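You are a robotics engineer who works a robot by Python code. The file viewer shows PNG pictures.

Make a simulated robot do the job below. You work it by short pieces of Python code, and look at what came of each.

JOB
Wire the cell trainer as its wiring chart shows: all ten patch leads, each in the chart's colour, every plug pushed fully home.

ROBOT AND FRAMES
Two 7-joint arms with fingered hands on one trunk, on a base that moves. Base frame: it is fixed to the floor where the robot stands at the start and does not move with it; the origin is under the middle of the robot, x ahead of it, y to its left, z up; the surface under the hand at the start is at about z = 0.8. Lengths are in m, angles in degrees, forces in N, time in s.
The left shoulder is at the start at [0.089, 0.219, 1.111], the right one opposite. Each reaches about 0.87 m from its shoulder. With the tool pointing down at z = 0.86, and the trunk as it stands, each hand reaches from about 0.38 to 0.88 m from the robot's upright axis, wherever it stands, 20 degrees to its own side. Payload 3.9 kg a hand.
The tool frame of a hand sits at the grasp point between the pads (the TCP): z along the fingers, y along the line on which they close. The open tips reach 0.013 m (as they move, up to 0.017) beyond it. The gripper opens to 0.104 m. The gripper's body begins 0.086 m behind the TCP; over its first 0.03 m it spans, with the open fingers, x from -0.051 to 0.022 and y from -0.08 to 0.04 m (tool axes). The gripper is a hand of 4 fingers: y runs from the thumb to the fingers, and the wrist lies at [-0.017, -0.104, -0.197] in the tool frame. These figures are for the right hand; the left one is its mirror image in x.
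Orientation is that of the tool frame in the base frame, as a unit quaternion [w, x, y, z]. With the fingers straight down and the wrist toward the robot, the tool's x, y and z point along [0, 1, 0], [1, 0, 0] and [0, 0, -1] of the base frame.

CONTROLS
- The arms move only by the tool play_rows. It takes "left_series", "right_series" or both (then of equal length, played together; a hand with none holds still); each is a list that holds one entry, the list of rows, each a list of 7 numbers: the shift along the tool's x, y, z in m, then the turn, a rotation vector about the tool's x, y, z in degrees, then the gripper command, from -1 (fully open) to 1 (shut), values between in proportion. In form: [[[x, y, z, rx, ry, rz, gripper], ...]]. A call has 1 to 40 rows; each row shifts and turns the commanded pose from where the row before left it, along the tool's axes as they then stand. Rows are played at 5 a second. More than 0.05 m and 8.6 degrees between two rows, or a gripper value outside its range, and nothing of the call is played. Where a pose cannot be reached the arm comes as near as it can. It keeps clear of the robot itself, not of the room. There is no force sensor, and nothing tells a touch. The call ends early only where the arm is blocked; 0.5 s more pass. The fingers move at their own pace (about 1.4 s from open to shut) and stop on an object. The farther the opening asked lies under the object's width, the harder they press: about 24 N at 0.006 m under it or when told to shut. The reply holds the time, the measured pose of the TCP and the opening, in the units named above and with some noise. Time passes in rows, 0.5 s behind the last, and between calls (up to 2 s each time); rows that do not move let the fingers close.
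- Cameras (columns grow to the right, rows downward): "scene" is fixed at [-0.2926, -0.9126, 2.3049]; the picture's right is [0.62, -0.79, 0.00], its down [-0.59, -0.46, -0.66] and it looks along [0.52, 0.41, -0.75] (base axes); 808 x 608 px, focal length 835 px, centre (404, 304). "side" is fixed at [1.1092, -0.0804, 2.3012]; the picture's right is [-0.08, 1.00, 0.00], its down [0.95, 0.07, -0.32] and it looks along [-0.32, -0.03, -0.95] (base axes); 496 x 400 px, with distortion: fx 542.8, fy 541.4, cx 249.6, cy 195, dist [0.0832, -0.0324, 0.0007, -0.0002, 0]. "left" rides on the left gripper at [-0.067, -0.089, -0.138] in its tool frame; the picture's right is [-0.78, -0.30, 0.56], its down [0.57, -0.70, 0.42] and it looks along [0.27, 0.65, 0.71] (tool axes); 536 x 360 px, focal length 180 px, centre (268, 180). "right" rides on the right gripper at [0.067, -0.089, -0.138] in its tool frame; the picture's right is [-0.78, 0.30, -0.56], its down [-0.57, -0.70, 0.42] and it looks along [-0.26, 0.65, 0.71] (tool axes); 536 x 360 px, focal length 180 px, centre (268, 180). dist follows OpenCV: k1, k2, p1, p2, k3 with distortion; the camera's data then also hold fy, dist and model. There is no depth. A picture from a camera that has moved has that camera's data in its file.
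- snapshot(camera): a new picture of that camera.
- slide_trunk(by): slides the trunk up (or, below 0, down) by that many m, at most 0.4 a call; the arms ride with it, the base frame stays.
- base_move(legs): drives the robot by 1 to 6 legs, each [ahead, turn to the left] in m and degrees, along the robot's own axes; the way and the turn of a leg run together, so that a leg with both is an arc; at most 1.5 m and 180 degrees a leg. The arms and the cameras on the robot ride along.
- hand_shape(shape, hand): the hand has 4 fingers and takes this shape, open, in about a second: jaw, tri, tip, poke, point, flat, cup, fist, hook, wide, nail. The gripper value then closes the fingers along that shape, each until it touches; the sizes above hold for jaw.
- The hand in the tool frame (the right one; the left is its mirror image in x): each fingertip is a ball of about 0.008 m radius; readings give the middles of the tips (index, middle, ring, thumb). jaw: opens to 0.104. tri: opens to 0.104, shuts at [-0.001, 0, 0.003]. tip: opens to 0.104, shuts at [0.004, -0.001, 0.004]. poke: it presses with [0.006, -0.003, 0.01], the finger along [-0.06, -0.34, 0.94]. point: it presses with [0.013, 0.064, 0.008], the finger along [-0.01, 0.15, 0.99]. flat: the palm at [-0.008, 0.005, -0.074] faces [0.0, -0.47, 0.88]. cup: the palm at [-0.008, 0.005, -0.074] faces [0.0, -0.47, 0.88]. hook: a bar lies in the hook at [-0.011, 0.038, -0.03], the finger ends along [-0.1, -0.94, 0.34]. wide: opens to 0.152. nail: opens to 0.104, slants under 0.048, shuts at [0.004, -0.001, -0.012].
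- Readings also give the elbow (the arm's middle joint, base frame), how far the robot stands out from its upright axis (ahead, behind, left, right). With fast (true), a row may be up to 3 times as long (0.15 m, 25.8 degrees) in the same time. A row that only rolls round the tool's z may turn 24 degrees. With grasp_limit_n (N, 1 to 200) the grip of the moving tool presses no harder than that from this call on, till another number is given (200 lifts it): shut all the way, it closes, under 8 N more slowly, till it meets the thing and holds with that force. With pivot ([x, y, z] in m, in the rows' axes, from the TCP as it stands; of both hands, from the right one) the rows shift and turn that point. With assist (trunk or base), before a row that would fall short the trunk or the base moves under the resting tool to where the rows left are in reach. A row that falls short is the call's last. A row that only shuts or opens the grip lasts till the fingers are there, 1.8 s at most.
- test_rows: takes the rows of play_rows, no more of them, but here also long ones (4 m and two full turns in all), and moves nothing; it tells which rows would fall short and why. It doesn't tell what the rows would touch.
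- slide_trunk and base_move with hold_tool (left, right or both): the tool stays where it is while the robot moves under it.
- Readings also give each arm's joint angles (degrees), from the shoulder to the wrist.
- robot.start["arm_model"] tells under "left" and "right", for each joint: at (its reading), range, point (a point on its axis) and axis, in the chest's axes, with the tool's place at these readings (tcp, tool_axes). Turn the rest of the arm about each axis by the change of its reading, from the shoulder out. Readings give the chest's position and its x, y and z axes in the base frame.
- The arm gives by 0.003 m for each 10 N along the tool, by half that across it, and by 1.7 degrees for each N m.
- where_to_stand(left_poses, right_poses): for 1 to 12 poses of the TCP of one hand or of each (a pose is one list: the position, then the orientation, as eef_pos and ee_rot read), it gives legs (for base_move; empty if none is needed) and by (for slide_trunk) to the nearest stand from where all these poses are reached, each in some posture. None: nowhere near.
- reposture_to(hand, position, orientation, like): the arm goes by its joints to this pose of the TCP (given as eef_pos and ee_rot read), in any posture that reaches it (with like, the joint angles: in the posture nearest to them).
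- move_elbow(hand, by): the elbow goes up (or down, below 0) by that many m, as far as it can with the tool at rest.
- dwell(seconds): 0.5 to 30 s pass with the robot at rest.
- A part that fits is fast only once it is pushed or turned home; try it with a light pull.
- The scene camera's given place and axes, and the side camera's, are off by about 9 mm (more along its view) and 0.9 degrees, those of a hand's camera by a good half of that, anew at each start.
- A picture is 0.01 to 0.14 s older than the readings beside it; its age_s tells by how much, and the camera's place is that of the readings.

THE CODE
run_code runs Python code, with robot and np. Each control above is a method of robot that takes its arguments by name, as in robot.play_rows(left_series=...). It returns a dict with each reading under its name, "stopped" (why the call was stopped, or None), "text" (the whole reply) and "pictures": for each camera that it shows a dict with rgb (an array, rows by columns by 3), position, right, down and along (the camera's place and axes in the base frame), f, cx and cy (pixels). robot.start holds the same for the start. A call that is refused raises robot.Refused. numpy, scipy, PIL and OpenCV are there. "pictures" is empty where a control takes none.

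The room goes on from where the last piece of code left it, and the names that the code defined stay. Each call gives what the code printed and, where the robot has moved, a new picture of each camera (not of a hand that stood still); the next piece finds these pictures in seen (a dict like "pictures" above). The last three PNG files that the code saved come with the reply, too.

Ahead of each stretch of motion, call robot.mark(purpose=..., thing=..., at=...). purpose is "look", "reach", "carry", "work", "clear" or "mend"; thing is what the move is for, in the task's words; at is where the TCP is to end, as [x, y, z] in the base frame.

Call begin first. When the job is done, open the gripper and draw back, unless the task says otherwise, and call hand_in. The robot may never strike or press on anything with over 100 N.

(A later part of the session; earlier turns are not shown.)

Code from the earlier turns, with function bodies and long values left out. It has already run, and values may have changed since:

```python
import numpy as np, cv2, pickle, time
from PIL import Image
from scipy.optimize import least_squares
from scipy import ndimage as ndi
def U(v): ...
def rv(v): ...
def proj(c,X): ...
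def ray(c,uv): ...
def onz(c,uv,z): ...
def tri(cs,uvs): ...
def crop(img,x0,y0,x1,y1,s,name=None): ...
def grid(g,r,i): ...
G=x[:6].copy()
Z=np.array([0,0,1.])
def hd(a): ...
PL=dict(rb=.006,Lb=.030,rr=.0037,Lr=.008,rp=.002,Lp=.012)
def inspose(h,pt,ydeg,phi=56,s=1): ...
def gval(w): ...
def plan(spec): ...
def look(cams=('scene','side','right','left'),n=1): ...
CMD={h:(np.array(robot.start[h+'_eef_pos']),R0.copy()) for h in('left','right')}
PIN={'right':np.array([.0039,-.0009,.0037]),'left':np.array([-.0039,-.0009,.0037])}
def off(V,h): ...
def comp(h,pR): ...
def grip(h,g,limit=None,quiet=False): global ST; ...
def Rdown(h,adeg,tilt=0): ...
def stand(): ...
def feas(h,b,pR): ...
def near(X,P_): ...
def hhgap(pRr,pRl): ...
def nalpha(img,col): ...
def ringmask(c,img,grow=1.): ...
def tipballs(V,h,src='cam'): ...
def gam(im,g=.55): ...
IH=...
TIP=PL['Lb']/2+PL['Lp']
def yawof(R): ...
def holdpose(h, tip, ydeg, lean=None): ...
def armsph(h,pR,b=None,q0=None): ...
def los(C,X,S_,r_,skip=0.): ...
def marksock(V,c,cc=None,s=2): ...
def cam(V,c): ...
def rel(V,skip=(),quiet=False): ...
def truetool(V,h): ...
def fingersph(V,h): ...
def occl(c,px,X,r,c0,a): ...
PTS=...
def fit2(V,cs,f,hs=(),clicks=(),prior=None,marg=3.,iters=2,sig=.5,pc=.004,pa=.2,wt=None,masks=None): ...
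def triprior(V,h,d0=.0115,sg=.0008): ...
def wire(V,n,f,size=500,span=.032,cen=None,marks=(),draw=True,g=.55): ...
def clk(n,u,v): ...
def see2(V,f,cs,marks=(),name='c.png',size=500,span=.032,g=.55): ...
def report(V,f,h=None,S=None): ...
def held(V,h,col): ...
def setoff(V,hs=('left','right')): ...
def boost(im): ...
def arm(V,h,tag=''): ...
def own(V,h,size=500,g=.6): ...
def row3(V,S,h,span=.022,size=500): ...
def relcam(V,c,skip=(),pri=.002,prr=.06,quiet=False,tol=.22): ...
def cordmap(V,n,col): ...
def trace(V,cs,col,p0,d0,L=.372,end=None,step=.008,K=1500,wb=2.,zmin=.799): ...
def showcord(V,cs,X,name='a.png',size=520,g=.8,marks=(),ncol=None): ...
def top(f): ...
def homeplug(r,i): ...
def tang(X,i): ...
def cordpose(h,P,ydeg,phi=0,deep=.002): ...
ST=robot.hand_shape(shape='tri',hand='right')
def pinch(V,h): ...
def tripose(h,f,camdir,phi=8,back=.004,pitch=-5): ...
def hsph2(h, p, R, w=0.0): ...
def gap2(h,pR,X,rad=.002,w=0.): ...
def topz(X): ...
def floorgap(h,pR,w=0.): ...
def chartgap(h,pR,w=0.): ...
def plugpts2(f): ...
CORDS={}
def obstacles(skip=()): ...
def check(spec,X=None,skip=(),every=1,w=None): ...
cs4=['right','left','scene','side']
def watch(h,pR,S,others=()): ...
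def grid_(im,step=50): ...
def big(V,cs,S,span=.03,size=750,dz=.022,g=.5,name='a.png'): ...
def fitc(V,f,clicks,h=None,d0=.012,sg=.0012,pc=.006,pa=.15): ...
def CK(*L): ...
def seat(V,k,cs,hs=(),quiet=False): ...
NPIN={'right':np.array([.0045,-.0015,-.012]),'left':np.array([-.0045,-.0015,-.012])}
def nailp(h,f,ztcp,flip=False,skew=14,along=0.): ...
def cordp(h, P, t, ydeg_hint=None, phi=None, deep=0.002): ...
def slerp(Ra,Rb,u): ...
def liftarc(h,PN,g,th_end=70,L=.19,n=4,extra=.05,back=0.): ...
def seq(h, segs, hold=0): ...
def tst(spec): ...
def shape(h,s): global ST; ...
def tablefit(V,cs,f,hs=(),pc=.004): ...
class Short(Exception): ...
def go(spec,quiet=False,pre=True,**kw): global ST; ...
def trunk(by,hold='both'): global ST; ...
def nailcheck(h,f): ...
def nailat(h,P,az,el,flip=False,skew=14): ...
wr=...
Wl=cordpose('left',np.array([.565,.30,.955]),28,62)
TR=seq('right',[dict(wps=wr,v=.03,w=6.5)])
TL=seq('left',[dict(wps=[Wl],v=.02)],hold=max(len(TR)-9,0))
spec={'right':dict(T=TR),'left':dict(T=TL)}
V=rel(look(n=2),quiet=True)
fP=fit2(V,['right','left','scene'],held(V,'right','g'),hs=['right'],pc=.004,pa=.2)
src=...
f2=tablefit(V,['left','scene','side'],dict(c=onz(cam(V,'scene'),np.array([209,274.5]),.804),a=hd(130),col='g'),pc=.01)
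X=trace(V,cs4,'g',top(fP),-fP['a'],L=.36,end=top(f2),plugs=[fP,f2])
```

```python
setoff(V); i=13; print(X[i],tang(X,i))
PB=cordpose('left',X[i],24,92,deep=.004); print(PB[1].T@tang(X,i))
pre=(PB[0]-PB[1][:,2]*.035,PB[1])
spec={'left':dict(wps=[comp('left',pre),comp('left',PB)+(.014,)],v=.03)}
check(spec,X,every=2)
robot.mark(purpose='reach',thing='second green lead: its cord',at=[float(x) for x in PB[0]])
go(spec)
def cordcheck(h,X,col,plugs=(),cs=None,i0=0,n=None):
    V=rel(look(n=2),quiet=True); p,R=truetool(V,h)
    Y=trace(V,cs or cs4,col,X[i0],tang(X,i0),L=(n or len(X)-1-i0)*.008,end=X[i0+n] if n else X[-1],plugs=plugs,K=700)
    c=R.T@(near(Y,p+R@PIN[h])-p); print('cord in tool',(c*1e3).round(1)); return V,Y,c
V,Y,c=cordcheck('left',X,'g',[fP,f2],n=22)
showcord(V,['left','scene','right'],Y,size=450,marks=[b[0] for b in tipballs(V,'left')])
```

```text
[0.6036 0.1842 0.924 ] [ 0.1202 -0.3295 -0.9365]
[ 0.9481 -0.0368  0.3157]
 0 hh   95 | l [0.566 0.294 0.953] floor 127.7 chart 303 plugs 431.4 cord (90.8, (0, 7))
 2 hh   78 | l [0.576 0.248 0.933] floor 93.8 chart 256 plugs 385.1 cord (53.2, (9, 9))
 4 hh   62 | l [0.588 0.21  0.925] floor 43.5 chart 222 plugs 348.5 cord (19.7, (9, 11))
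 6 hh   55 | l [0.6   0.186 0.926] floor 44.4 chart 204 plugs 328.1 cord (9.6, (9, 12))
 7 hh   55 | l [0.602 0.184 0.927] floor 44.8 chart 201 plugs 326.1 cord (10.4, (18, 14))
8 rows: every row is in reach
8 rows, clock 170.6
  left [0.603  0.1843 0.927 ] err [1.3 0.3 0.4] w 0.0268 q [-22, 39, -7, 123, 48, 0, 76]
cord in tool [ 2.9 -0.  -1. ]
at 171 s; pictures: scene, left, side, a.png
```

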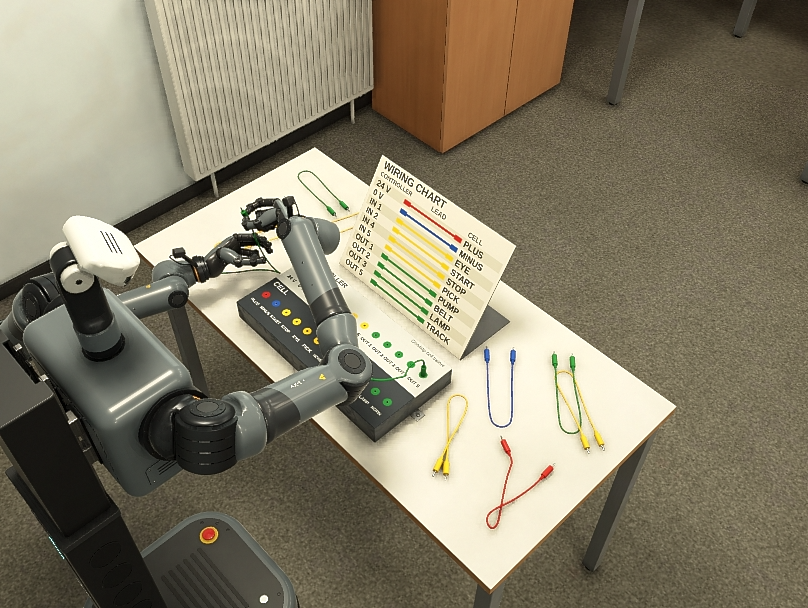

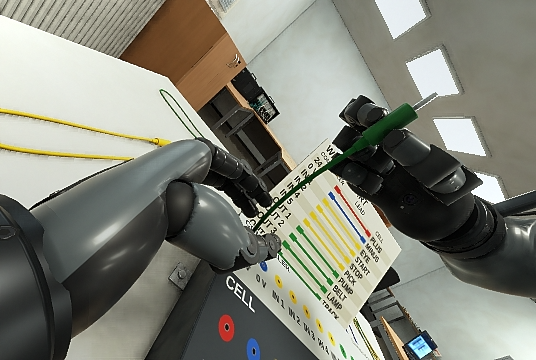

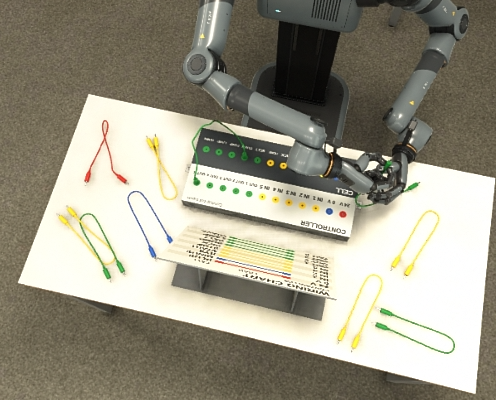

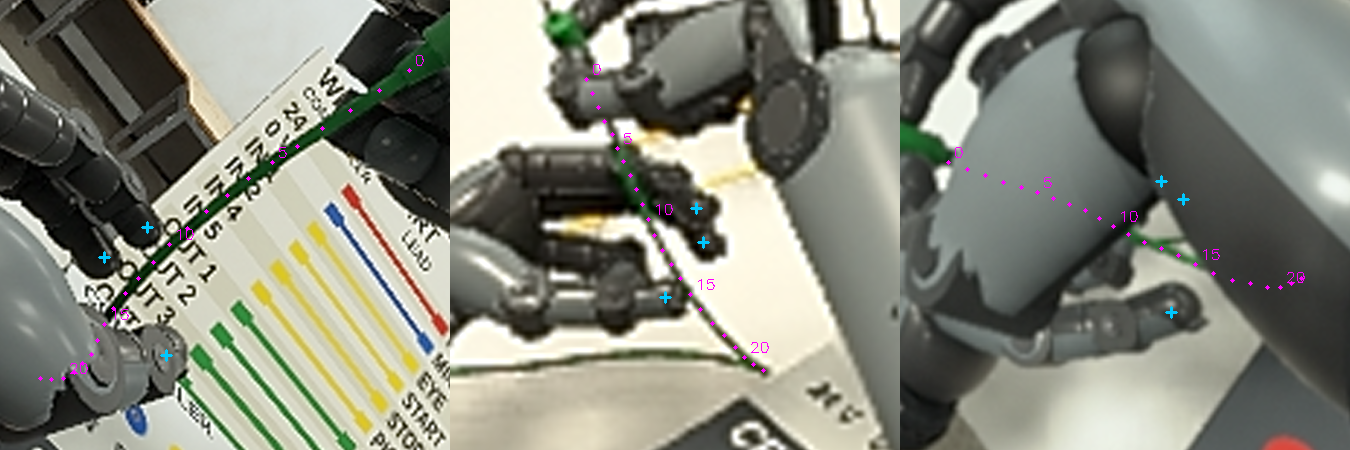

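```python
grip('left',1,10,quiet=True); print(np.round(np.array(ST['left_fingertips'])[[0,1,3]]*1e3,1))
P0=X[13]; pr,Rr=CMD['right']; dR=hd(-66)
La=cordpose('left',P0+[0,0,.02],24,58,deep=.004); Lb=cordpose('left',np.array([.585,.215,1.09]),20,45,deep=.004); Lc=cordpose('left',np.array([.59,.17,1.185]),16,45,deep=.004); Ld=cordpose('left',np.array([.60,-.055,1.152]),10,45,deep=.004)
Ra=(pr+dR*.058+[0,0,.014],rv(np.cross(hd(124),Z)*10)@Rr); Rb=(Ra[0]+dR*.09+[0,0,-.005],Ra[1]); Rc=inspose('right',np.array([.60,-.165,.985]),30,25,-1)
TL=seq('left',[dict(wps=[La],n=5,ramp=1),dict(wps=[(La[0]+[0,0,.005],slerp(La[1],Lb[1],.6))],n=2,ramp=1),dict(wps=[Lb,Lc,Ld],v=.03,ramp=5)])
TR=seq('right',[dict(wps=[Ra],n=5,ramp=1),dict(wps=[Rb,Rc],v=.035)])
gs=[1.]*4+[gval(.03)]
spec={'left':dict(T=TL),'right':dict(T=TR,gs=gs)}
check(spec,every=3)
```

```text
[[-6.6  5.5  5.2]
 [11.   4.1  4.9]
 [ 0.9 -9.4  3.3]]
 0 hh   54 | l [0.602 0.184 0.929] floor 59.9 chart 210 plugs 333.3 | r [0.585 0.204 1.04 ] floor 146.1 chart 215 plugs 203.9
 3 hh   60 | l [0.604 0.184 0.943] floor 74.7 chart 218 plugs 334.5 | r [0.602 0.164 1.051] floor 150.6 chart 189 plugs 179.4
 6 hh   86 | l [0.604 0.184 0.95 ] floor 82.8 chart 223 plugs 336.0 | r [0.626 0.124 1.051] floor 149.7 chart 161 plugs 174.7
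 9 hh  160 | l [0.598 0.198 0.979] floor 114.2 chart 246 plugs 355.3 | r [0.641 0.024 1.041] floor 149.3 chart 145 plugs 179.5
12 hh  259 | l [0.586 0.214 1.059] floor 195.5 chart 299 plugs 396.5 | r [ 0.633 -0.072  1.02 ] floor 147.0 chart 150 plugs 167.8
15 hh  344 | l [0.588 0.194 1.16 ] floor 291.7 chart 341 plugs 433.6 | r [ 0.604 -0.158  0.992] floor 123.5 chart 166 plugs 112.3
18 hh  306 | l [0.593 0.134 1.185] floor 314.3 chart 334 plugs 406.9 | r [ 0.6   -0.166  0.989] floor 121.0 chart 168 plugs 108.3
21 hh  222 | l [0.597 0.044 1.177] floor 305.7 chart 312 plugs 345.0 | r [ 0.6   -0.166  0.989] floor 121.0 chart 168 plugs 108.3
24 hh  144 | l [ 0.6   -0.038  1.158] floor 287.0 chart 289 plugs 291.2 | r [ 0.6   -0.166  0.989] floor 121.0 chart 168 plugs 108.3
26 hh  127 | l [ 0.6   -0.056  1.153] floor 281.7 chart 284 plugs 280.5 | r [ 0.6   -0.166  0.989] floor 121.0 chart 168 plugs 108.3
27 rows: every row is in reach
at 172 s; pictures: scene, left, side
```

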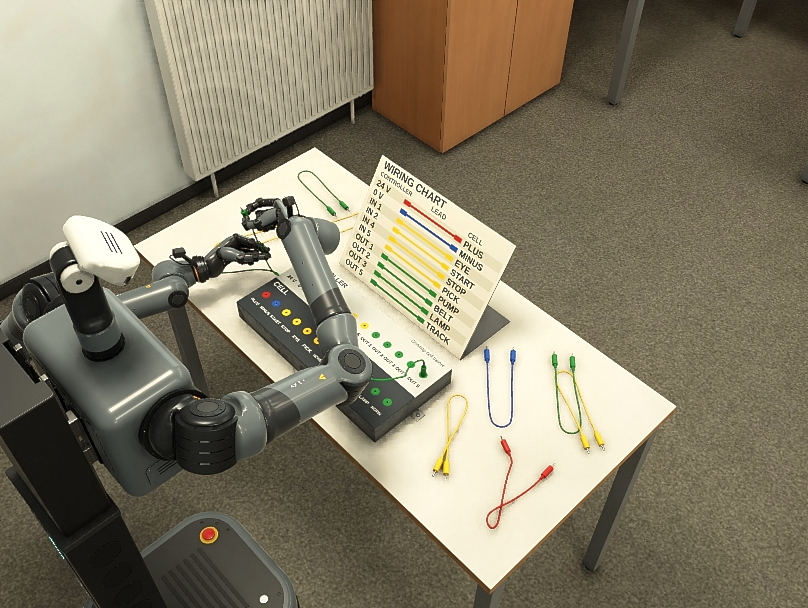

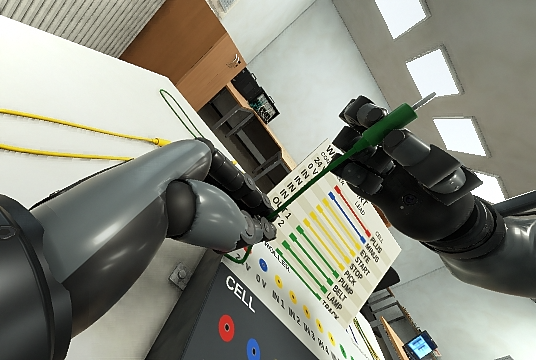

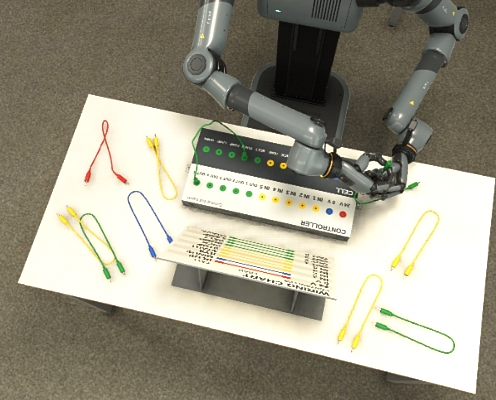

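```python
TL=TL[:5]+[TL[4]]+TL[5:]; TR=TR[:5]+[TR[4]]+TR[5:]; gs=[1.]*5+[gval(.03)]
robot.mark(purpose='carry',thing='second green patch lead (OUT 3 to LAMP)',at=[float(x) for x in Ld[0]])
go({'left':dict(T=TL),'right':dict(T=TR,gs=gs)})
shape('right','tri')
V=rel(look(n=1))
Image.fromarray(crop(V['scene']['rgb'],250,150,480,420,4)).save('a.png')
```

```text
28 rows, clock 179.4
  left [ 0.6016 -0.0541  1.1518] err [ 1.5  1.6 -0.9] w 0.0 q [56, 57, -37, 132, 45, -78, 112]
  right [ 0.6011 -0.1658  0.9886] err [ 0.8 -0.  -0.4] w 0.0298 q [52, 62, -43, 108, 93, -57, 20]
left n 10 dt [ 0.68  0.82 -0.03] dr [ 0.03 -0.01  0.05] sd [0.46 0.54 0.29] max px 0.1
right n 17 dt [ 0.67 -1.    0.65] dr [ 0.01 -0.01 -0.  ] sd [0.3  0.24 0.25] max px 0.1
at 181 s; pictures: scene, right, left, side, a.png
```

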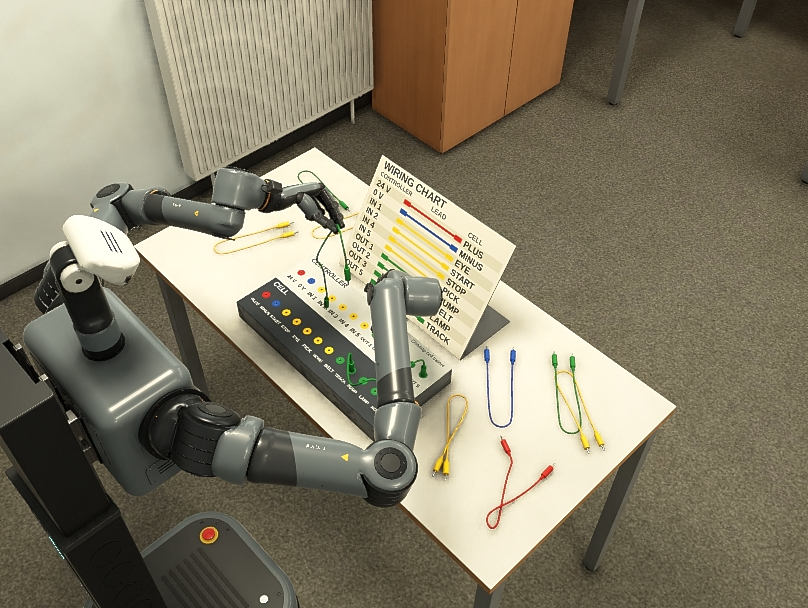

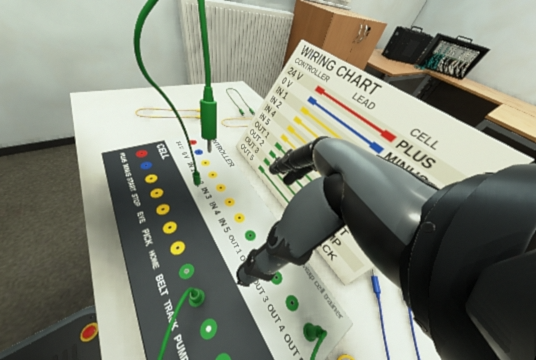

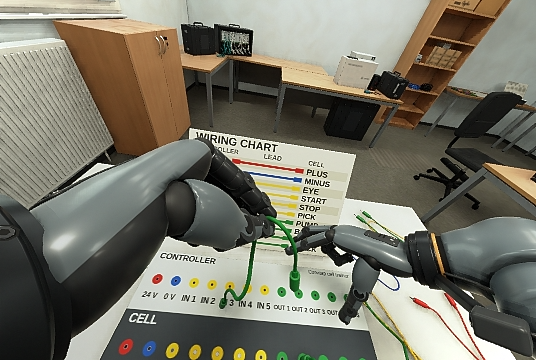

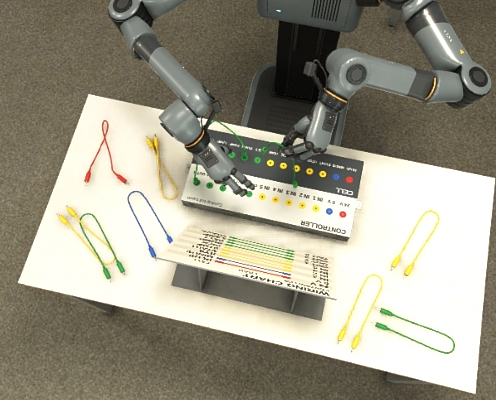

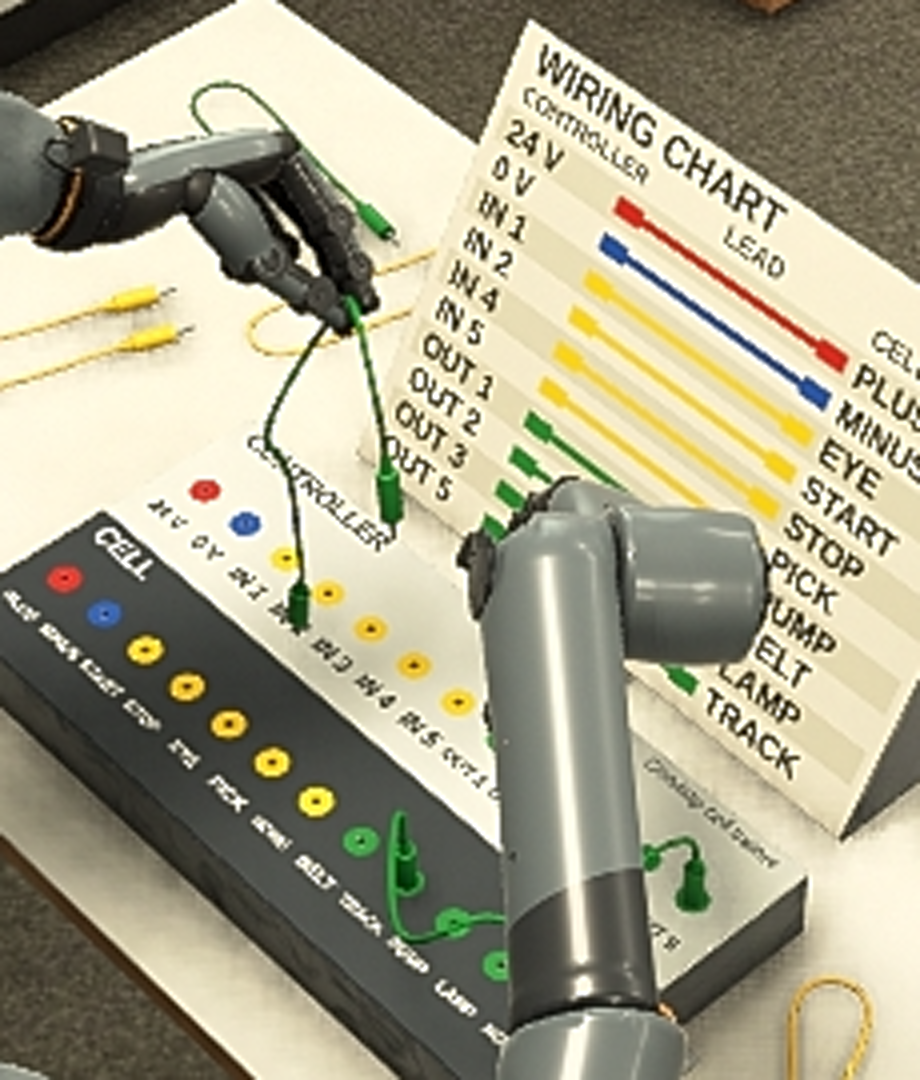

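```python
V=rel(look(n=1),quiet=True)
def guess(V,pts):
    X0,e=tri([cam(V,n) for n in pts],[np.array(pts[n],float) for n in pts]); print(X0,[x.tolist() for x in e]); return X0
c2=guess(V,dict(scene=(325.5,301),right=(196,177),side=(295,181))); c1=guess(V,dict(scene=(347,273),right=(208,117),left=(294,280)))
f2=fit2(V,cs4,dict(c=c2,a=-Z,col='g'),pc=.015,pa=.4,iters=3); report(V,f2); print(f2['tip'])
f1=fit2(V,cs4[:3],dict(c=c1,a=-Z,col='g'),pc=.015,pa=.4,iters=3); report(V,f1)
see2(V,f2,cs4,span=.04,g=.8,size=380)
def swing(V,f,ns=('right','scene'),n=10):
    out={k:[] for k in ns}; T=[]
    for i in range(n):
        for k in ns:
            r=robot.snapshot(camera=k); img=r['pictures'][k]['rgb'].astype(np.float32); c=cam(V,k); uv=proj(c,f['c']); sc=((f['c']-c['t'])@c['R'])[2]/c['f']; rad=int(.03/sc)
            x,y=int(uv[0]),int(uv[1]); lo=np.maximum([x-rad,y-rad],0); A=np.clip((nalpha(img,f['col'])[lo[1]:y+rad,lo[0]:x+rad]-15)/15,0,1); out[k].append((A,sc))
        T.append(r.get('taken'))
    for k in ns:
        S=np.array([a for a,_ in out[k]]); B=S.min(0); d=[]
        for a in S:
            sh,_=cv2.phaseCorrelate(S[0].astype(np.float64),a.astype(np.float64)); d.append(sh)
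        print(k,'moves mm',(np.array(d)*out[k][0][1]*1e3).round(1).T.tolist())
    print(T)
swing(V,f2)
```

```text
[ 0.5962 -0.0141  0.9031] [[0.12, 0.12], [-0.93, -0.38], [-1.09, 1.16]]
[ 0.5776 -0.1006  1.0667] [[-0.5, -0.42], [-0.07, 0.24], [0.2, -0.26]]
c [ 0.598  -0.0273  0.8956] lean(deg x,y) [3.5 3.8] sd [0.47 0.57 0.64] rms 0.19
[ 0.5996 -0.0256  0.8686]
c [ 0.5778 -0.1005  1.0645] lean(deg x,y) [ -8.9 -11.2] sd [0.25 0.33 0.18] rms 0.10
right moves mm [[0.0, -0.0, -0.0, -0.1, -0.0, -0.0, -0.0, -0.1, -0.1, -0.1], [0.0, -0.2, -0.0, -0.0, -0.1, -0.0, 0.0, -0.1, -0.1, 0.1]]
scene moves mm [[1.1, 1.3, 1.4, 1.1, 1.1, 1.0, 1.1, 1.1, 1.0, 0.9], [1.1, 1.0, 1.1, 1.2, 1.3, 1.5, 1.6, 1.5, 1.8, 1.7]]
['', '', '', '', '', '', '', '', '', '']
at 186 s; pictures: c.png
```

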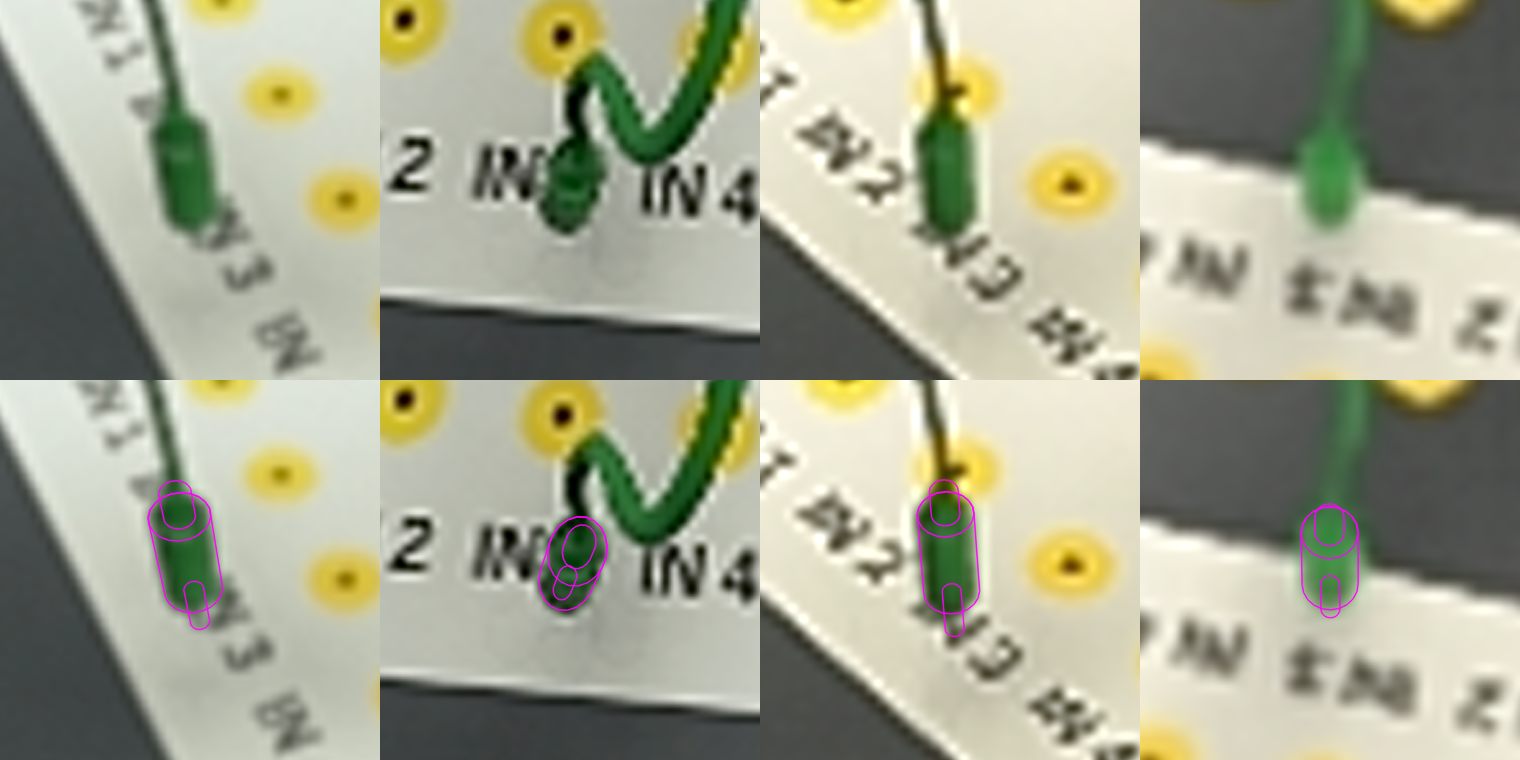

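```python
def blobc(img,uv,rad,col,wpx):
    x,y=int(uv[0]),int(uv[1]); lo=np.maximum([x-rad,y-rad],0); A=np.clip((nalpha(img.astype(np.float32),col)[lo[1]:y+rad,lo[0]:x+rad]-14)/14,0,1)
    B=ndi.gaussian_filter(A,wpx*.45); yy,xx=np.mgrid[:B.shape[0],:B.shape[1]]; W_=B*np.exp(-((xx+lo[0]-uv[0])**2+(yy+lo[1]-uv[1])**2)/(2*(rad*.8)**2)); k=np.unravel_index(W_.argmax(),B.shape)
    lab,_=ndi.label(B>.7*B[k]); cy,cx=ndi.center_of_mass((B-.7*B[k])*(lab==lab[k])); return np.array([cx,cy])+lo
def swing(V,f,ns=('right','side'),n=8):
    out={k:[] for k in ns}
    for i in range(n):
        for k in ns:
            c=cam(V,k); sc=((f['c']-c['t'])@c['R'])[2]/c['f']; uv=proj(c,f['c'])
            out[k].append((blobc(robot.snapshot(camera=k)['pictures'][k]['rgb'],uv,int(.028/sc),f['col'],.012/sc)-uv)*sc*1e3)
    for k in ns: print(k,'mm',np.array(out[k]).round(1).T.tolist())
swing(V,f2)
```

```text
right mm [[0.9, 1.0, 1.0, 1.0, 1.0, 1.0, 1.0, 1.0], [0.9, 1.1, 1.1, 1.0, 1.0, 1.0, 1.0, 1.1]]
side mm [[-0.7, -0.6, -0.7, -0.7, -0.5, -0.7, -0.6, -0.7], [-8.1, -8.4, -7.6, -8.0, -8.6, -8.0, -8.2, -8.0]]
at 190 s; pictures: none, as the robot has not moved
```

```python
V=rel(look(n=2),quiet=True); setoff(V)
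f2=fit2(V,cs4,f2,pc=.015,pa=.4); report(V,f2)
P_=pinch(V,'left'); XL=trace(V,cs4,'g',top(f2),-f2['a'],L=.256,end=P_,plugs=[f1,f2],K=800); XS=trace(V,cs4[:3],'g',top(f1),-f1['a'],L=.104,end=P_,plugs=[f1,f2],K=800)
X=np.r_[plugpts2(f2),XL,XS[::-1],plugpts2(f1)]; print(XL[::4].round(3))
PG_=tripose('right',f2,hd(125),phi=22,back=.005,pitch=-3); R_=PG_[1]; print(yawof(R_),gap2('right',PG_,X[5:],w=.03))
pre=(PG_[0]-hd(125)*.028+Z*.004,R_); pre2=(PG_[0]-hd(125)*.07+Z*.03,R_)
spec={'right':dict(wps=[comp('right',pre2),comp('right',pre)+(.02,)],v=.035,g=gval(.030),gr=(0,1e-3))}
check(spec,X,every=2)
```

```text
c [ 0.598  -0.0291  0.8945] lean(deg x,y) [3.8 2. ] sd [0.47 0.55 0.65] rms 0.20
[[ 0.597 -0.03   0.916]
 [ 0.597 -0.028  0.948]
 [ 0.592 -0.029  0.98 ]
 [ 0.587 -0.029  1.011]
 [ 0.577 -0.03   1.041]
 [ 0.563 -0.035  1.069]
 [ 0.562 -0.041  1.1  ]
 [ 0.581 -0.044  1.125]
 [ 0.597 -0.058  1.148]]
33.80930324714357 (2.6, (44, 51))
 0 hh  125 | r [ 0.607 -0.157  0.983] floor 114.9 chart 161 plugs 105.7 cord (71.1, (40, 56))
 2 hh   94 | r [ 0.634 -0.103  0.945] floor 78.1 chart 127 plugs 100.0 cord (48.8, (42, 56))
 4 hh   93 | r [ 0.629 -0.065  0.916] floor 49.0 chart 123 plugs 97.2 cord (28.5, (47, 56))
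 6 hh   92 | r [ 0.612 -0.053  0.907] floor 39.7 chart 134 plugs 89.3 cord (20.0, (9, 1))
7 rows: every row is in reach
at 194 s; pictures: scene, side
```

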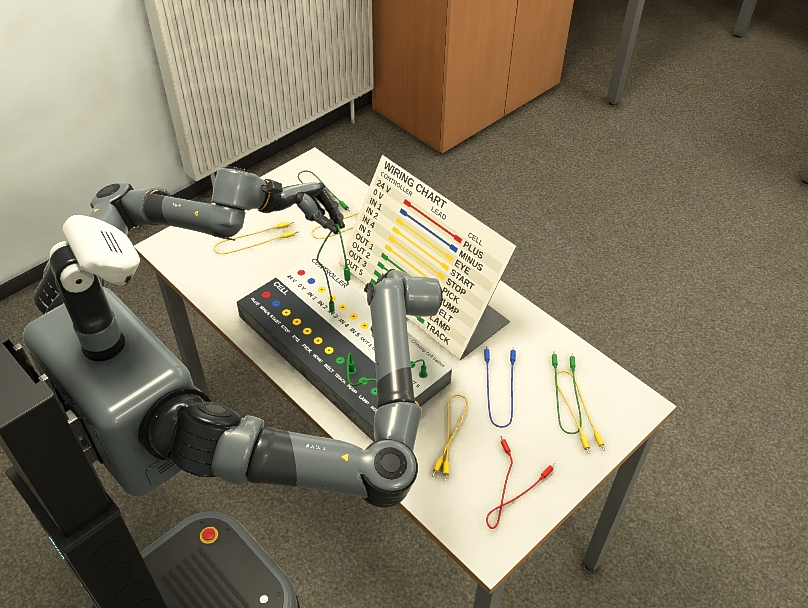

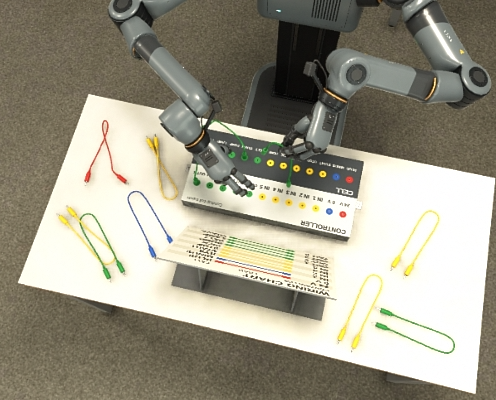

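```python
for cd in(85,100,115,130,145):
    q=tripose('right',f2,hd(cd),phi=21,back=.005,pitch=-3); print(cd,gap2('right',q,X[5:39],w=.03),gap2('right',q,X[39:],w=.03),hhgap(q,CMD['left'])[0],feas('right',stand(),q) is not None)
cd=100; PG_=tripose('right',f2,hd(cd),phi=21,back=.005,pitch=-3); R_=PG_[1]
pre=(PG_[0]-hd(cd)*.028+Z*.003,R_); pre2=(PG_[0]-hd(cd)*.065+Z*.025,R_)
spec={'right':dict(wps=[comp('right',pre2),comp('right',pre)+(.025,),comp('right',PG_)+(.014,)],v=.035,g=gval(.030),gr=(0,1e-3))}
pp=plan(spec); print([gap2('right',q,X[5:],w=.03)[0] for q in pp['right'][0]])
robot.mark(purpose='reach',thing='green plug for LAMP',at=[float(x) for x in PG_[0]])
go(spec)
def trigrab(h,f,cs=None,force=18,tol=(.0035,.006)):
    global V
    V=rel(look(n=1),quiet=True); cs=cs or cs4; f=fit2(V,cs,f,hs=[h],pc=.005,pa=.15); report(V,f,h); c_,a_=IH[h]; sg=1 if h=='right' else -1
    e=c_+a_*((.0037-c_[2])/a_[2])-[-.001*sg,0,.0037]; along=(.0037-c_[2])/a_[2]; print('axis off centre mm',(e[:2]*1e3).round(1),'tips along',round(along*1e3,1))
    ok=abs(e[0])<tol[0] and abs(e[1])<tol[1] and -.0085<along<-.001
    see2(V,f,cs,span=.034,g=.7,size=340)
    if ok: grip(h,1,force,quiet=True); print('closed',np.round(np.array(ST[h+'_fingertips'])[[0,1,3]]*1e3,1).tolist())
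    return f,ok,e,along
f2,ok,e,al=trigrab('right',f2)
```

```text
85 (10.9, (40, 8)) (32.6, (43, 17)) 0.082 True
100 (10.5, (40, 8)) (19.3, (44, 17)) 0.081 True
115 (10.0, (40, 8)) (5.8, (44, 17)) 0.077 True
130 (9.4, (40, 8)) (0.1, (44, 17)) 0.075 True
145 (8.8, (40, 8)) (5.3, (44, 17)) 0.074 True
[69.5, 53.0, 32.5, 22.9, 22.9, 15.7, 12.3, 9.8]
8 rows, clock 196.1
  right [ 0.5955 -0.0313  0.9023] err [-0.5 -1.4 -0.4] w 0.0305 q [45, 44, -59, 115, 32, -54, 70]
c [ 0.5967 -0.0293  0.8963] lean(deg x,y) [8.1 3.2] sd [0.64 0.39 0.77] rms 0.25
   in hand c [-1.3  0.1  6.5] a [-0.357  0.025  0.934] tips along [-6.   2.2 -4.3] dist [23.4 24.7 23.9]
axis off centre mm [0.7 0. ] tips along -3.0
closed [[7.3, 9.8, 4.4], [-11.8, 5.9, 4.5], [0.1, -13.2, 3.0]]
at 198 s; pictures: scene, right, side, c.png
```

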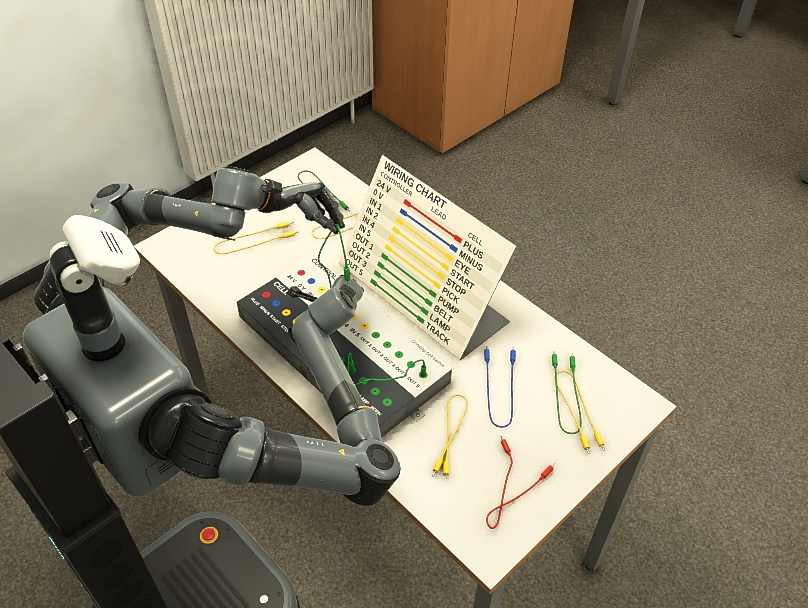

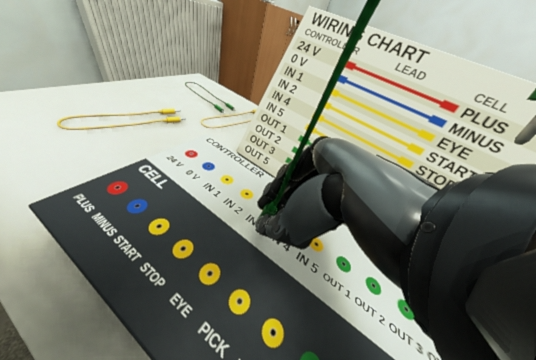

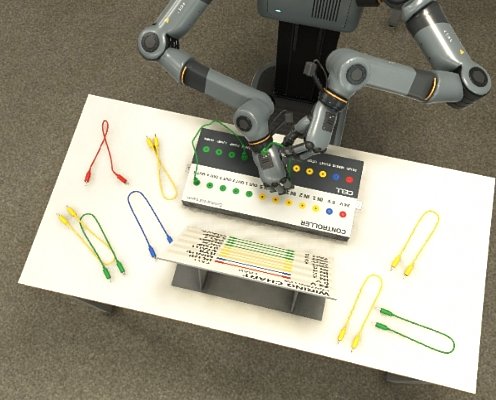

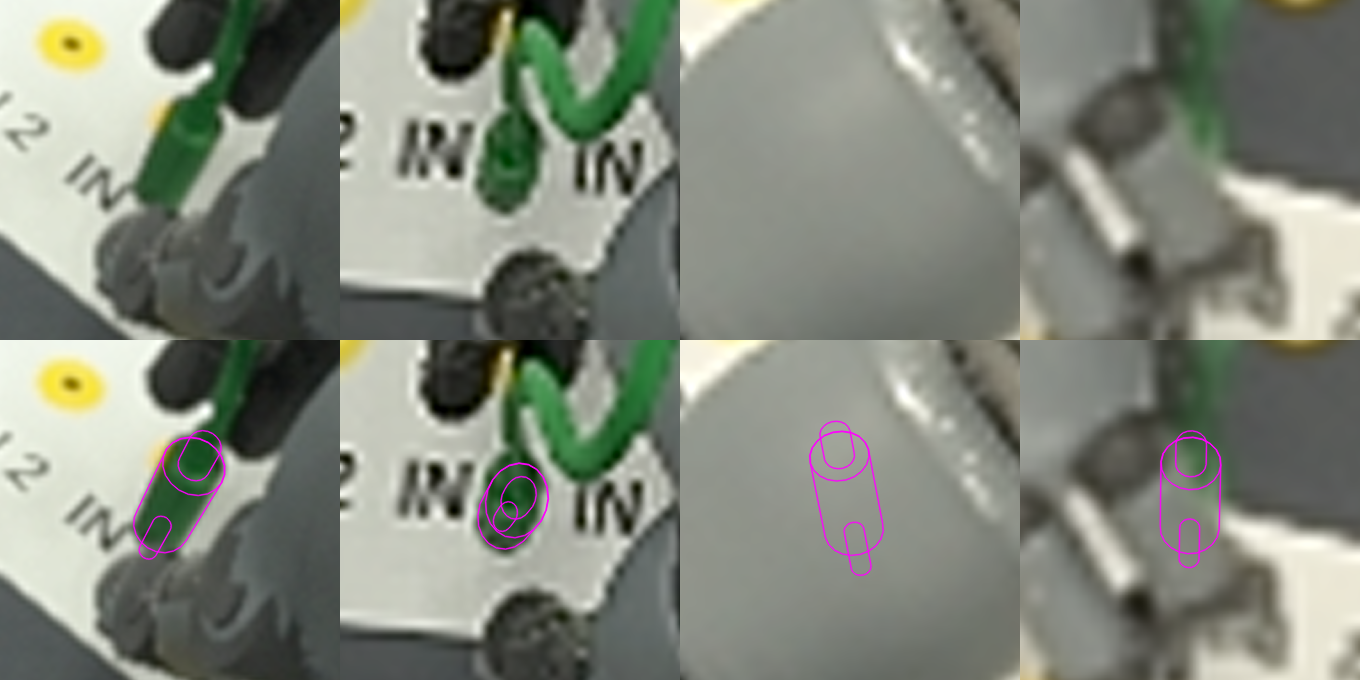

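```python
CORDS['11-8']=np.array([[.598,-.287,.89],[.59,-.287,.91],[.566,-.288,.917],[.53,-.295,.912],[.50,-.302,.905],[.475,-.292,.90],[.452,-.272,.895],[.432,-.255,.893],[.425,-.232,.893],[.44,-.205,.90],[.46,-.185,.912],[.485,-.168,.92],[.505,-.16,.915],[.512,-.158,.895]])
def dens(X,n=50):
    from scipy.interpolate import CubicSpline
    s=np.r_[0,np.cumsum(np.linalg.norm(np.diff(X,axis=0),axis=1))]; return CubicSpline(s,X)(np.linspace(0,s[-1],n))
CORDS['11-8']=dens(CORDS['11-8'])
TRI={'right':(np.array([-.0022,-.0005,.0065]),U([-.12,-.07,.99])),'left':(np.array([.0022,-.0005,.0065]),U([.12,-.07,.99]))}
IH['right']=TRI['right']; S=grid(G,1,10); key=(1,10); setoff(V)
PRt=holdpose('right',S+[0,0,.007],20)
H=cordpose('left',np.array([.625,-.11,.975]),-10,72,deep=.004); print(watch('left',H,S+[0,0,.006],[('right',PRt)]))
pr,Rr=CMD['right']
spec={'right':dict(wps=[(np.array([.585,-.12,.925]),slerp(Rr,PRt[1],.4)),(np.array([.545,-.222,.925]),slerp(Rr,PRt[1],.9)),(PRt[0]+[.004,0,.012],PRt[1],.018),comp('right',PRt)+(.01,)],v=.025),
      'left':dict(wps=[(np.array([.61,-.08,1.08]),slerp(CMD['left'][1],H[1],.3)),H],v=.02)}
check(spec,every=2)
pp=plan(spec); print([round(float(np.linalg.norm(a[0]-b[0])),3) for a,b in zip(pp['left'][0],pp['right'][0])])
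```

```text
az 78 el 42 d 0.33 depth 0.24 px [322. 344.] own 0.043 other (0.008, 9)
 0 hh   81 | r [ 0.596 -0.037  0.905] floor 37.7 chart 159 plugs 95.7 laid (75.5, (43, 46)) | l [ 0.601 -0.057  1.149] floor 277.7 chart 281 plugs 276.6 laid (256.3, (0, 46))
 2 hh   85 | r [ 0.591 -0.083  0.92 ] floor 52.9 chart 164 plugs 77.4 laid (68.1, (6, 47)) | l [ 0.604 -0.067  1.121] floor 249.5 chart 261 plugs 249.8 laid (230.4, (0, 46))
 4 hh   81 | r [ 0.582 -0.136  0.925] floor 58.6 chart 169 plugs 50.8 laid (39.3, (3, 47)) | l [ 0.609 -0.077  1.089] floor 217.2 chart 237 plugs 220.0 laid (202.0, (0, 46))
 6 hh   96 | r [ 0.563 -0.196  0.925] floor 59.1 chart 178 plugs 54.6 laid (45.5, (2, 46)) | l [ 0.613 -0.087  1.057] floor 180.8 chart 213 plugs 191.6 laid (175.5, (1, 46))
 8 hh  107 | r [ 0.536 -0.226  0.923] floor 57.9 chart 197 plugs 59.8 laid (35.2, (31, 6)) | l [ 0.618 -0.097  1.025] floor 144.1 chart 187 plugs 165.0 laid (150.6, (2, 46))
10 hh  119 | r [ 0.503 -0.232  0.904] floor 39.0 chart 216 plugs 52.0 laid (23.8, (31, 9)) | l [ 0.623 -0.106  0.992] floor 107.5 chart 161 plugs 139.9 laid (127.9, (2, 47))
12 hh  117 | r [ 0.5   -0.231  0.894] floor 28.6 chart 213 plugs 48.2 laid (22.0, (31, 9)) | l [ 0.625 -0.11   0.976] floor 89.4 chart 148 plugs 128.3 laid (118.4, (2, 47))
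13 rows: every row is in reach
[0.245, 0.225, 0.202, 0.185, 0.176, 0.174, 0.178, 0.182, 0.183, 0.191, 0.195, 0.193, 0.192]
at 198 s; pictures: scene, side
```

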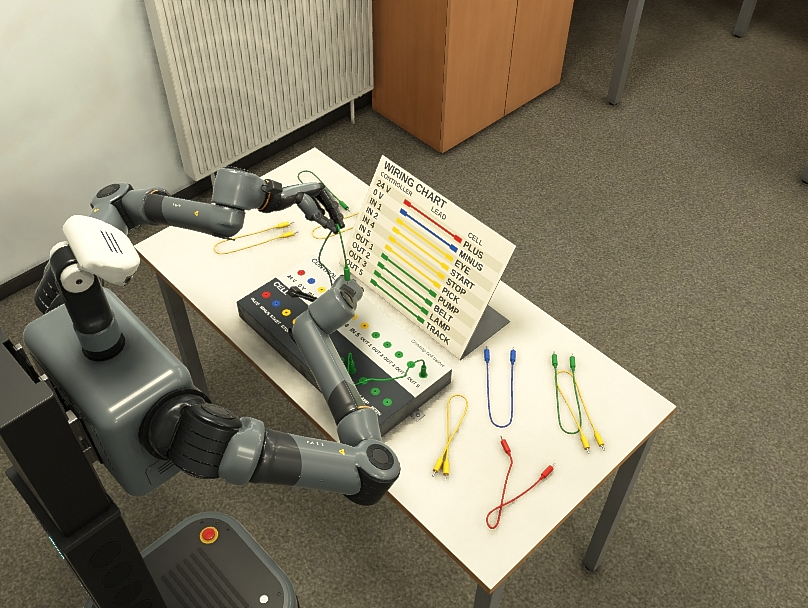

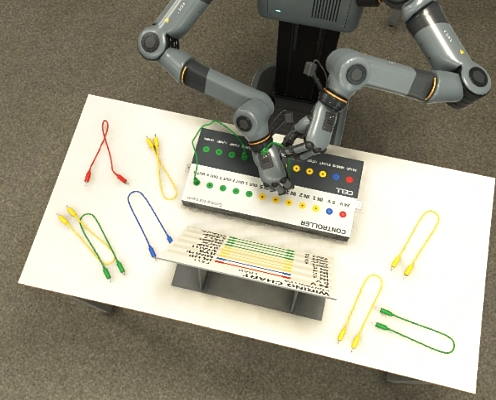

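```python
H=cordpose('left',np.array([.612,-.112,.975]),-20,70,deep=.004); print(watch('left',H,S+[0,0,.006],[('right',PRt)]))
spec['left']=dict(wps=[(np.array([.606,-.08,1.08]),slerp(CMD['left'][1],H[1],.3)),H],v=.02)
robot.mark(purpose='carry',thing='green plug over LAMP',at=[float(x) for x in PRt[0]])
go(spec)
V=rel(look(n=4),skip=[key]); arm(V,'right')
big(V,['right','left'],S,span=.034,dz=.027)
```

```text
az 77 el 41 d 0.34 depth 0.27 px [317. 308.] own 0.034 other (0.008, 9)
13 rows, clock 201.4
  right [ 0.4995 -0.2319  0.8921] err [-0.4 -0.5 -1.8] w 0.0025 q [32, 86, -52, 136, 50, -40, 47]
  left [ 0.6128 -0.1126  0.9752] err [ 0.9 -0.3 -0.7] w 0.0 q [43, 55, -55, 111, 73, -14, 70]
left n 4 dt [ 0.31  1.1  -0.35] dr [ 0.02 -0.   -0.03] sd [0.32 0.3  0.5 ] max px 0.09
right n 16 dt [ 0.84 -0.22  0.39] dr [ 0.02  0.   -0.1 ] sd [0.24 0.16 0.29] max px 0.16
 right true [ 0.4998 -0.2306  0.8934] minus cmd mm [-0.09  0.8  -0.48] deg [-0.   -0.07  0.08] tips [[7.7, 9.4, 5.4], [-11.2, 6.7, 2.7], [-1.0, -10.5, 1.8]]
at 202 s; pictures: scene, right, left, side, a.png
```

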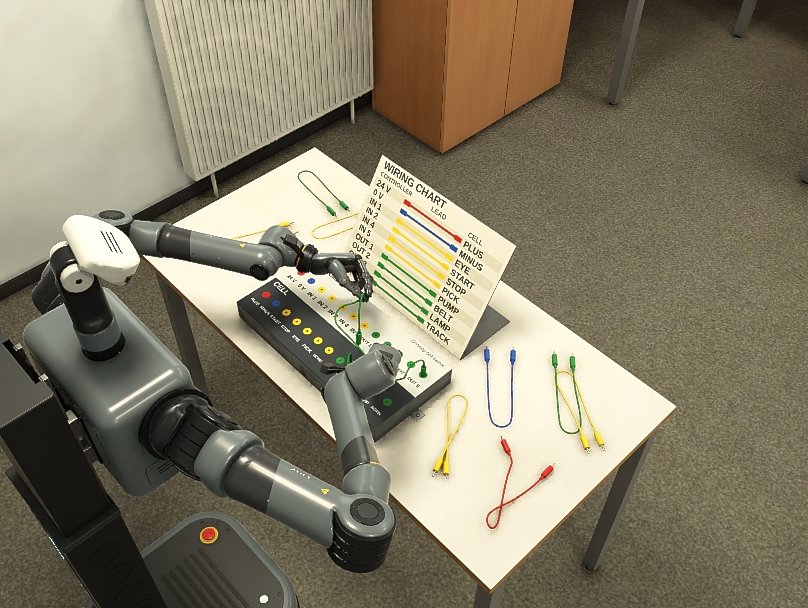

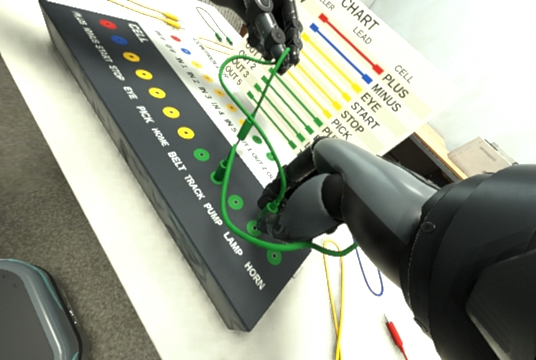

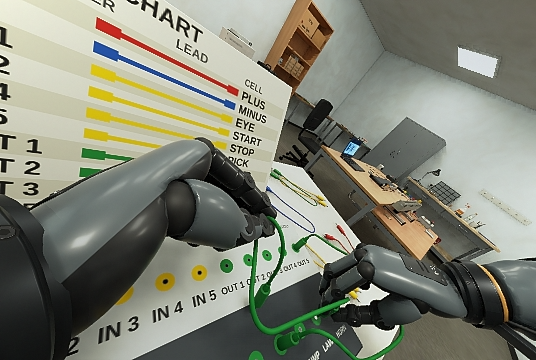

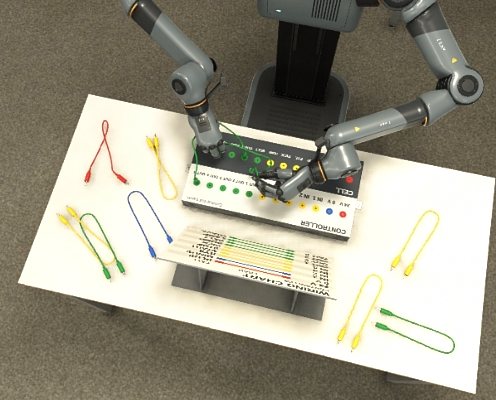

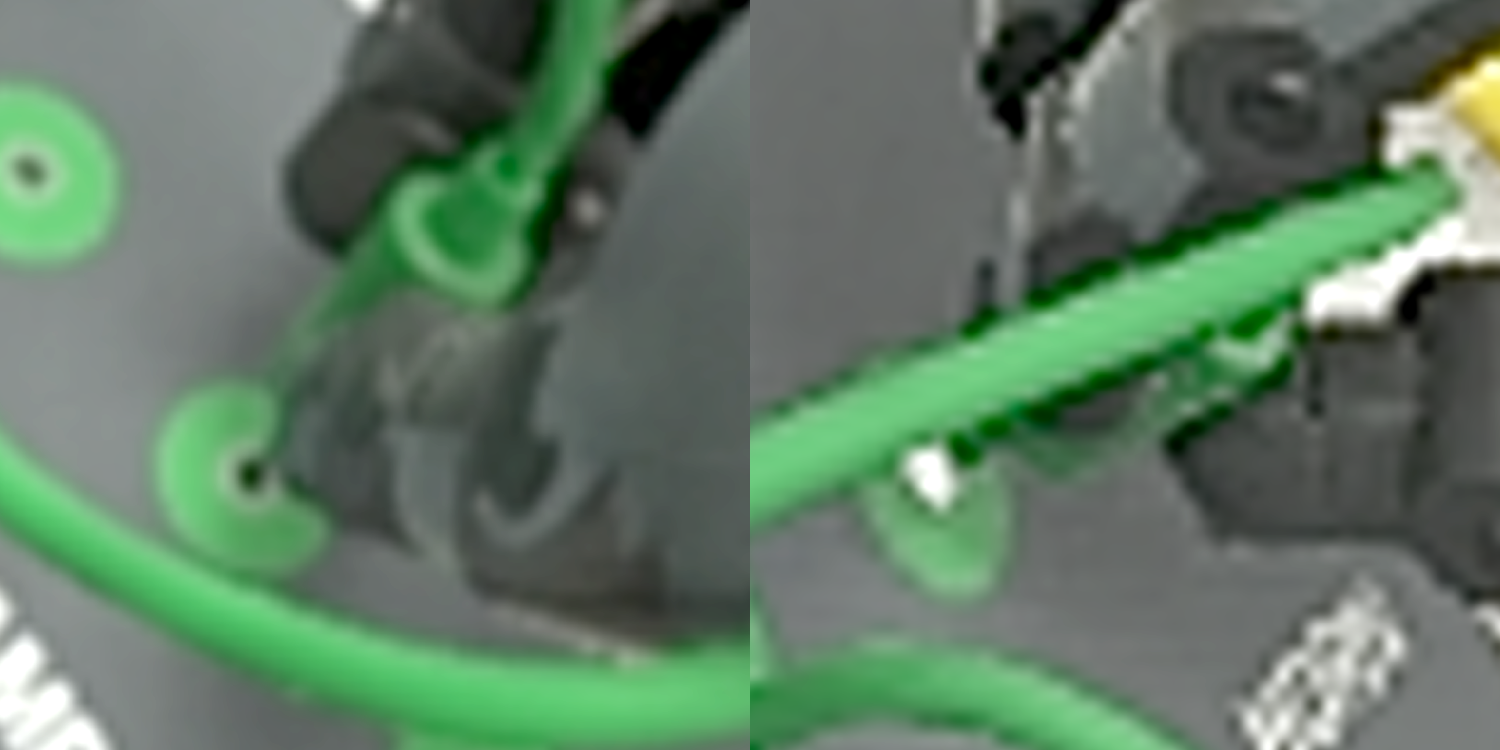

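```python
src='''
def fitc(V,f,clicks,h=None,d0=.0118,sg=.0012,pc=.006,pa=.15,quiet=False):
    c0=np.array(f['c']); a=U(f['a']); e1=U(np.cross(a,[.3,.9,.1])); e2=np.cross(a,e1); pr=triprior(V,h,d0,sg) if h else None
    def un(v): return c0+v[:3]*.001,U(a+.05*(v[3]*e1+v[4]*e2))
    def one(n,k,uv,cc,aa):
        c=cam(V,n)
        if k in PTS: return proj(c,PTS[k](cc,aa))-uv
        d=ray(c,uv); m=U(np.cross(d,aa)); dist=(cc-c['t'])@m; sc=c['f']/((cc-c['t'])@c['R'])[2]
        if k=='edge': return np.array([(abs(dist)-PL['rb'])*sc])
        if k=='axis': return np.array([dist*sc])
        P=PTS['rear' if k=='ring' else 'front'](cc,aa); t=((P-c['t'])@aa)/(d@aa); rr=np.linalg.norm(c['t']+d*t-P)
        return np.array([(rr-(.0051 if k=='ring' else .0057))*sc*abs(d@aa)])
    def res(v):
        cc,aa=un(v); o=[one(n,k,uv,cc,aa)/s for n,k,uv,s in clicks]+[(cc-c0)/pc,(aa-a)/pa]
        return np.concatenate(o+([pr(cc,aa)] if pr else []))
    s=least_squares(res,np.zeros(5)); cc,aa=un(s.x); C=np.linalg.inv(s.jac.T@s.jac); J=np.c_[np.eye(3)*.001,.05*TIP*e1,.05*TIP*e2]
    if not quiet: print('  residuals',[(n[0],k,one(n,k,uv,cc,aa).round(1).tolist()) for n,k,uv,_ in clicks])
    return dict(c=cc,a=aa,col=f['col'],tip=cc+aa*TIP,sd=np.sqrt(np.diag(J@C@J.T)),rms=float(np.sqrt(np.mean(s.fun**2))))
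def CK(*L): return [(n,k,clk(n,u%750,v),s) for n,k,u,v,s in L]
'''
open('lib13.py','w').write(src); exec(src)
cl=CK(('right','rear',462,238,.4),('right','top',512,172,.8),('right','edge',372,228,.5),('right','edge',283,358,.5),('left','edge',1270,383,.5),('left','edge',1075,476,.6),('left','ring',1250,358,.5))
fR=fitc(V,held(V,'right','g'),cl[:4],'right'); report(V,fR,None,S)
fR=fitc(V,held(V,'right','g'),cl,'right'); report(V,fR,'right',S); see2(V,fR,['right','left'],[S],span=.032,g=.5)
```

```text
residuals [('r', 'rear', [-0.0, -0.3]), ('r', 'top', [-0.5, 0.6]), ('r', 'edge', [0.5]), ('r', 'edge', [-0.2])]
c [ 0.5008 -0.2309  0.8865] lean(deg x,y) [-6.3 -7.4] sd [3.68 0.91 1.59] rms 0.51
   tip-socket mm [-2.5  -0.92  6.68]
  residuals [('r', 'rear', [0.1, -0.4]), ('r', 'top', [-0.6, 0.9]), ('r', 'edge', [0.5]), ('r', 'edge', [-0.1]), ('l', 'edge', [-0.2]), ('l', 'edge', [-0.3]), ('l', 'ring', [-0.1])]
c [ 0.5018 -0.2308  0.8866] lean(deg x,y) [-2.3 -7.1] sd [1.22 0.76 0.9 ] rms 0.55
   tip-socket mm [ 0.41 -0.7   6.59]
   in hand c [-1.7  1.3  6.8] a [-0.217 -0.15   0.965] tips along [-4.6 -2.7 -3.2] dist [11.6 11.3 12.4]
at 202 s; pictures: c.png
```

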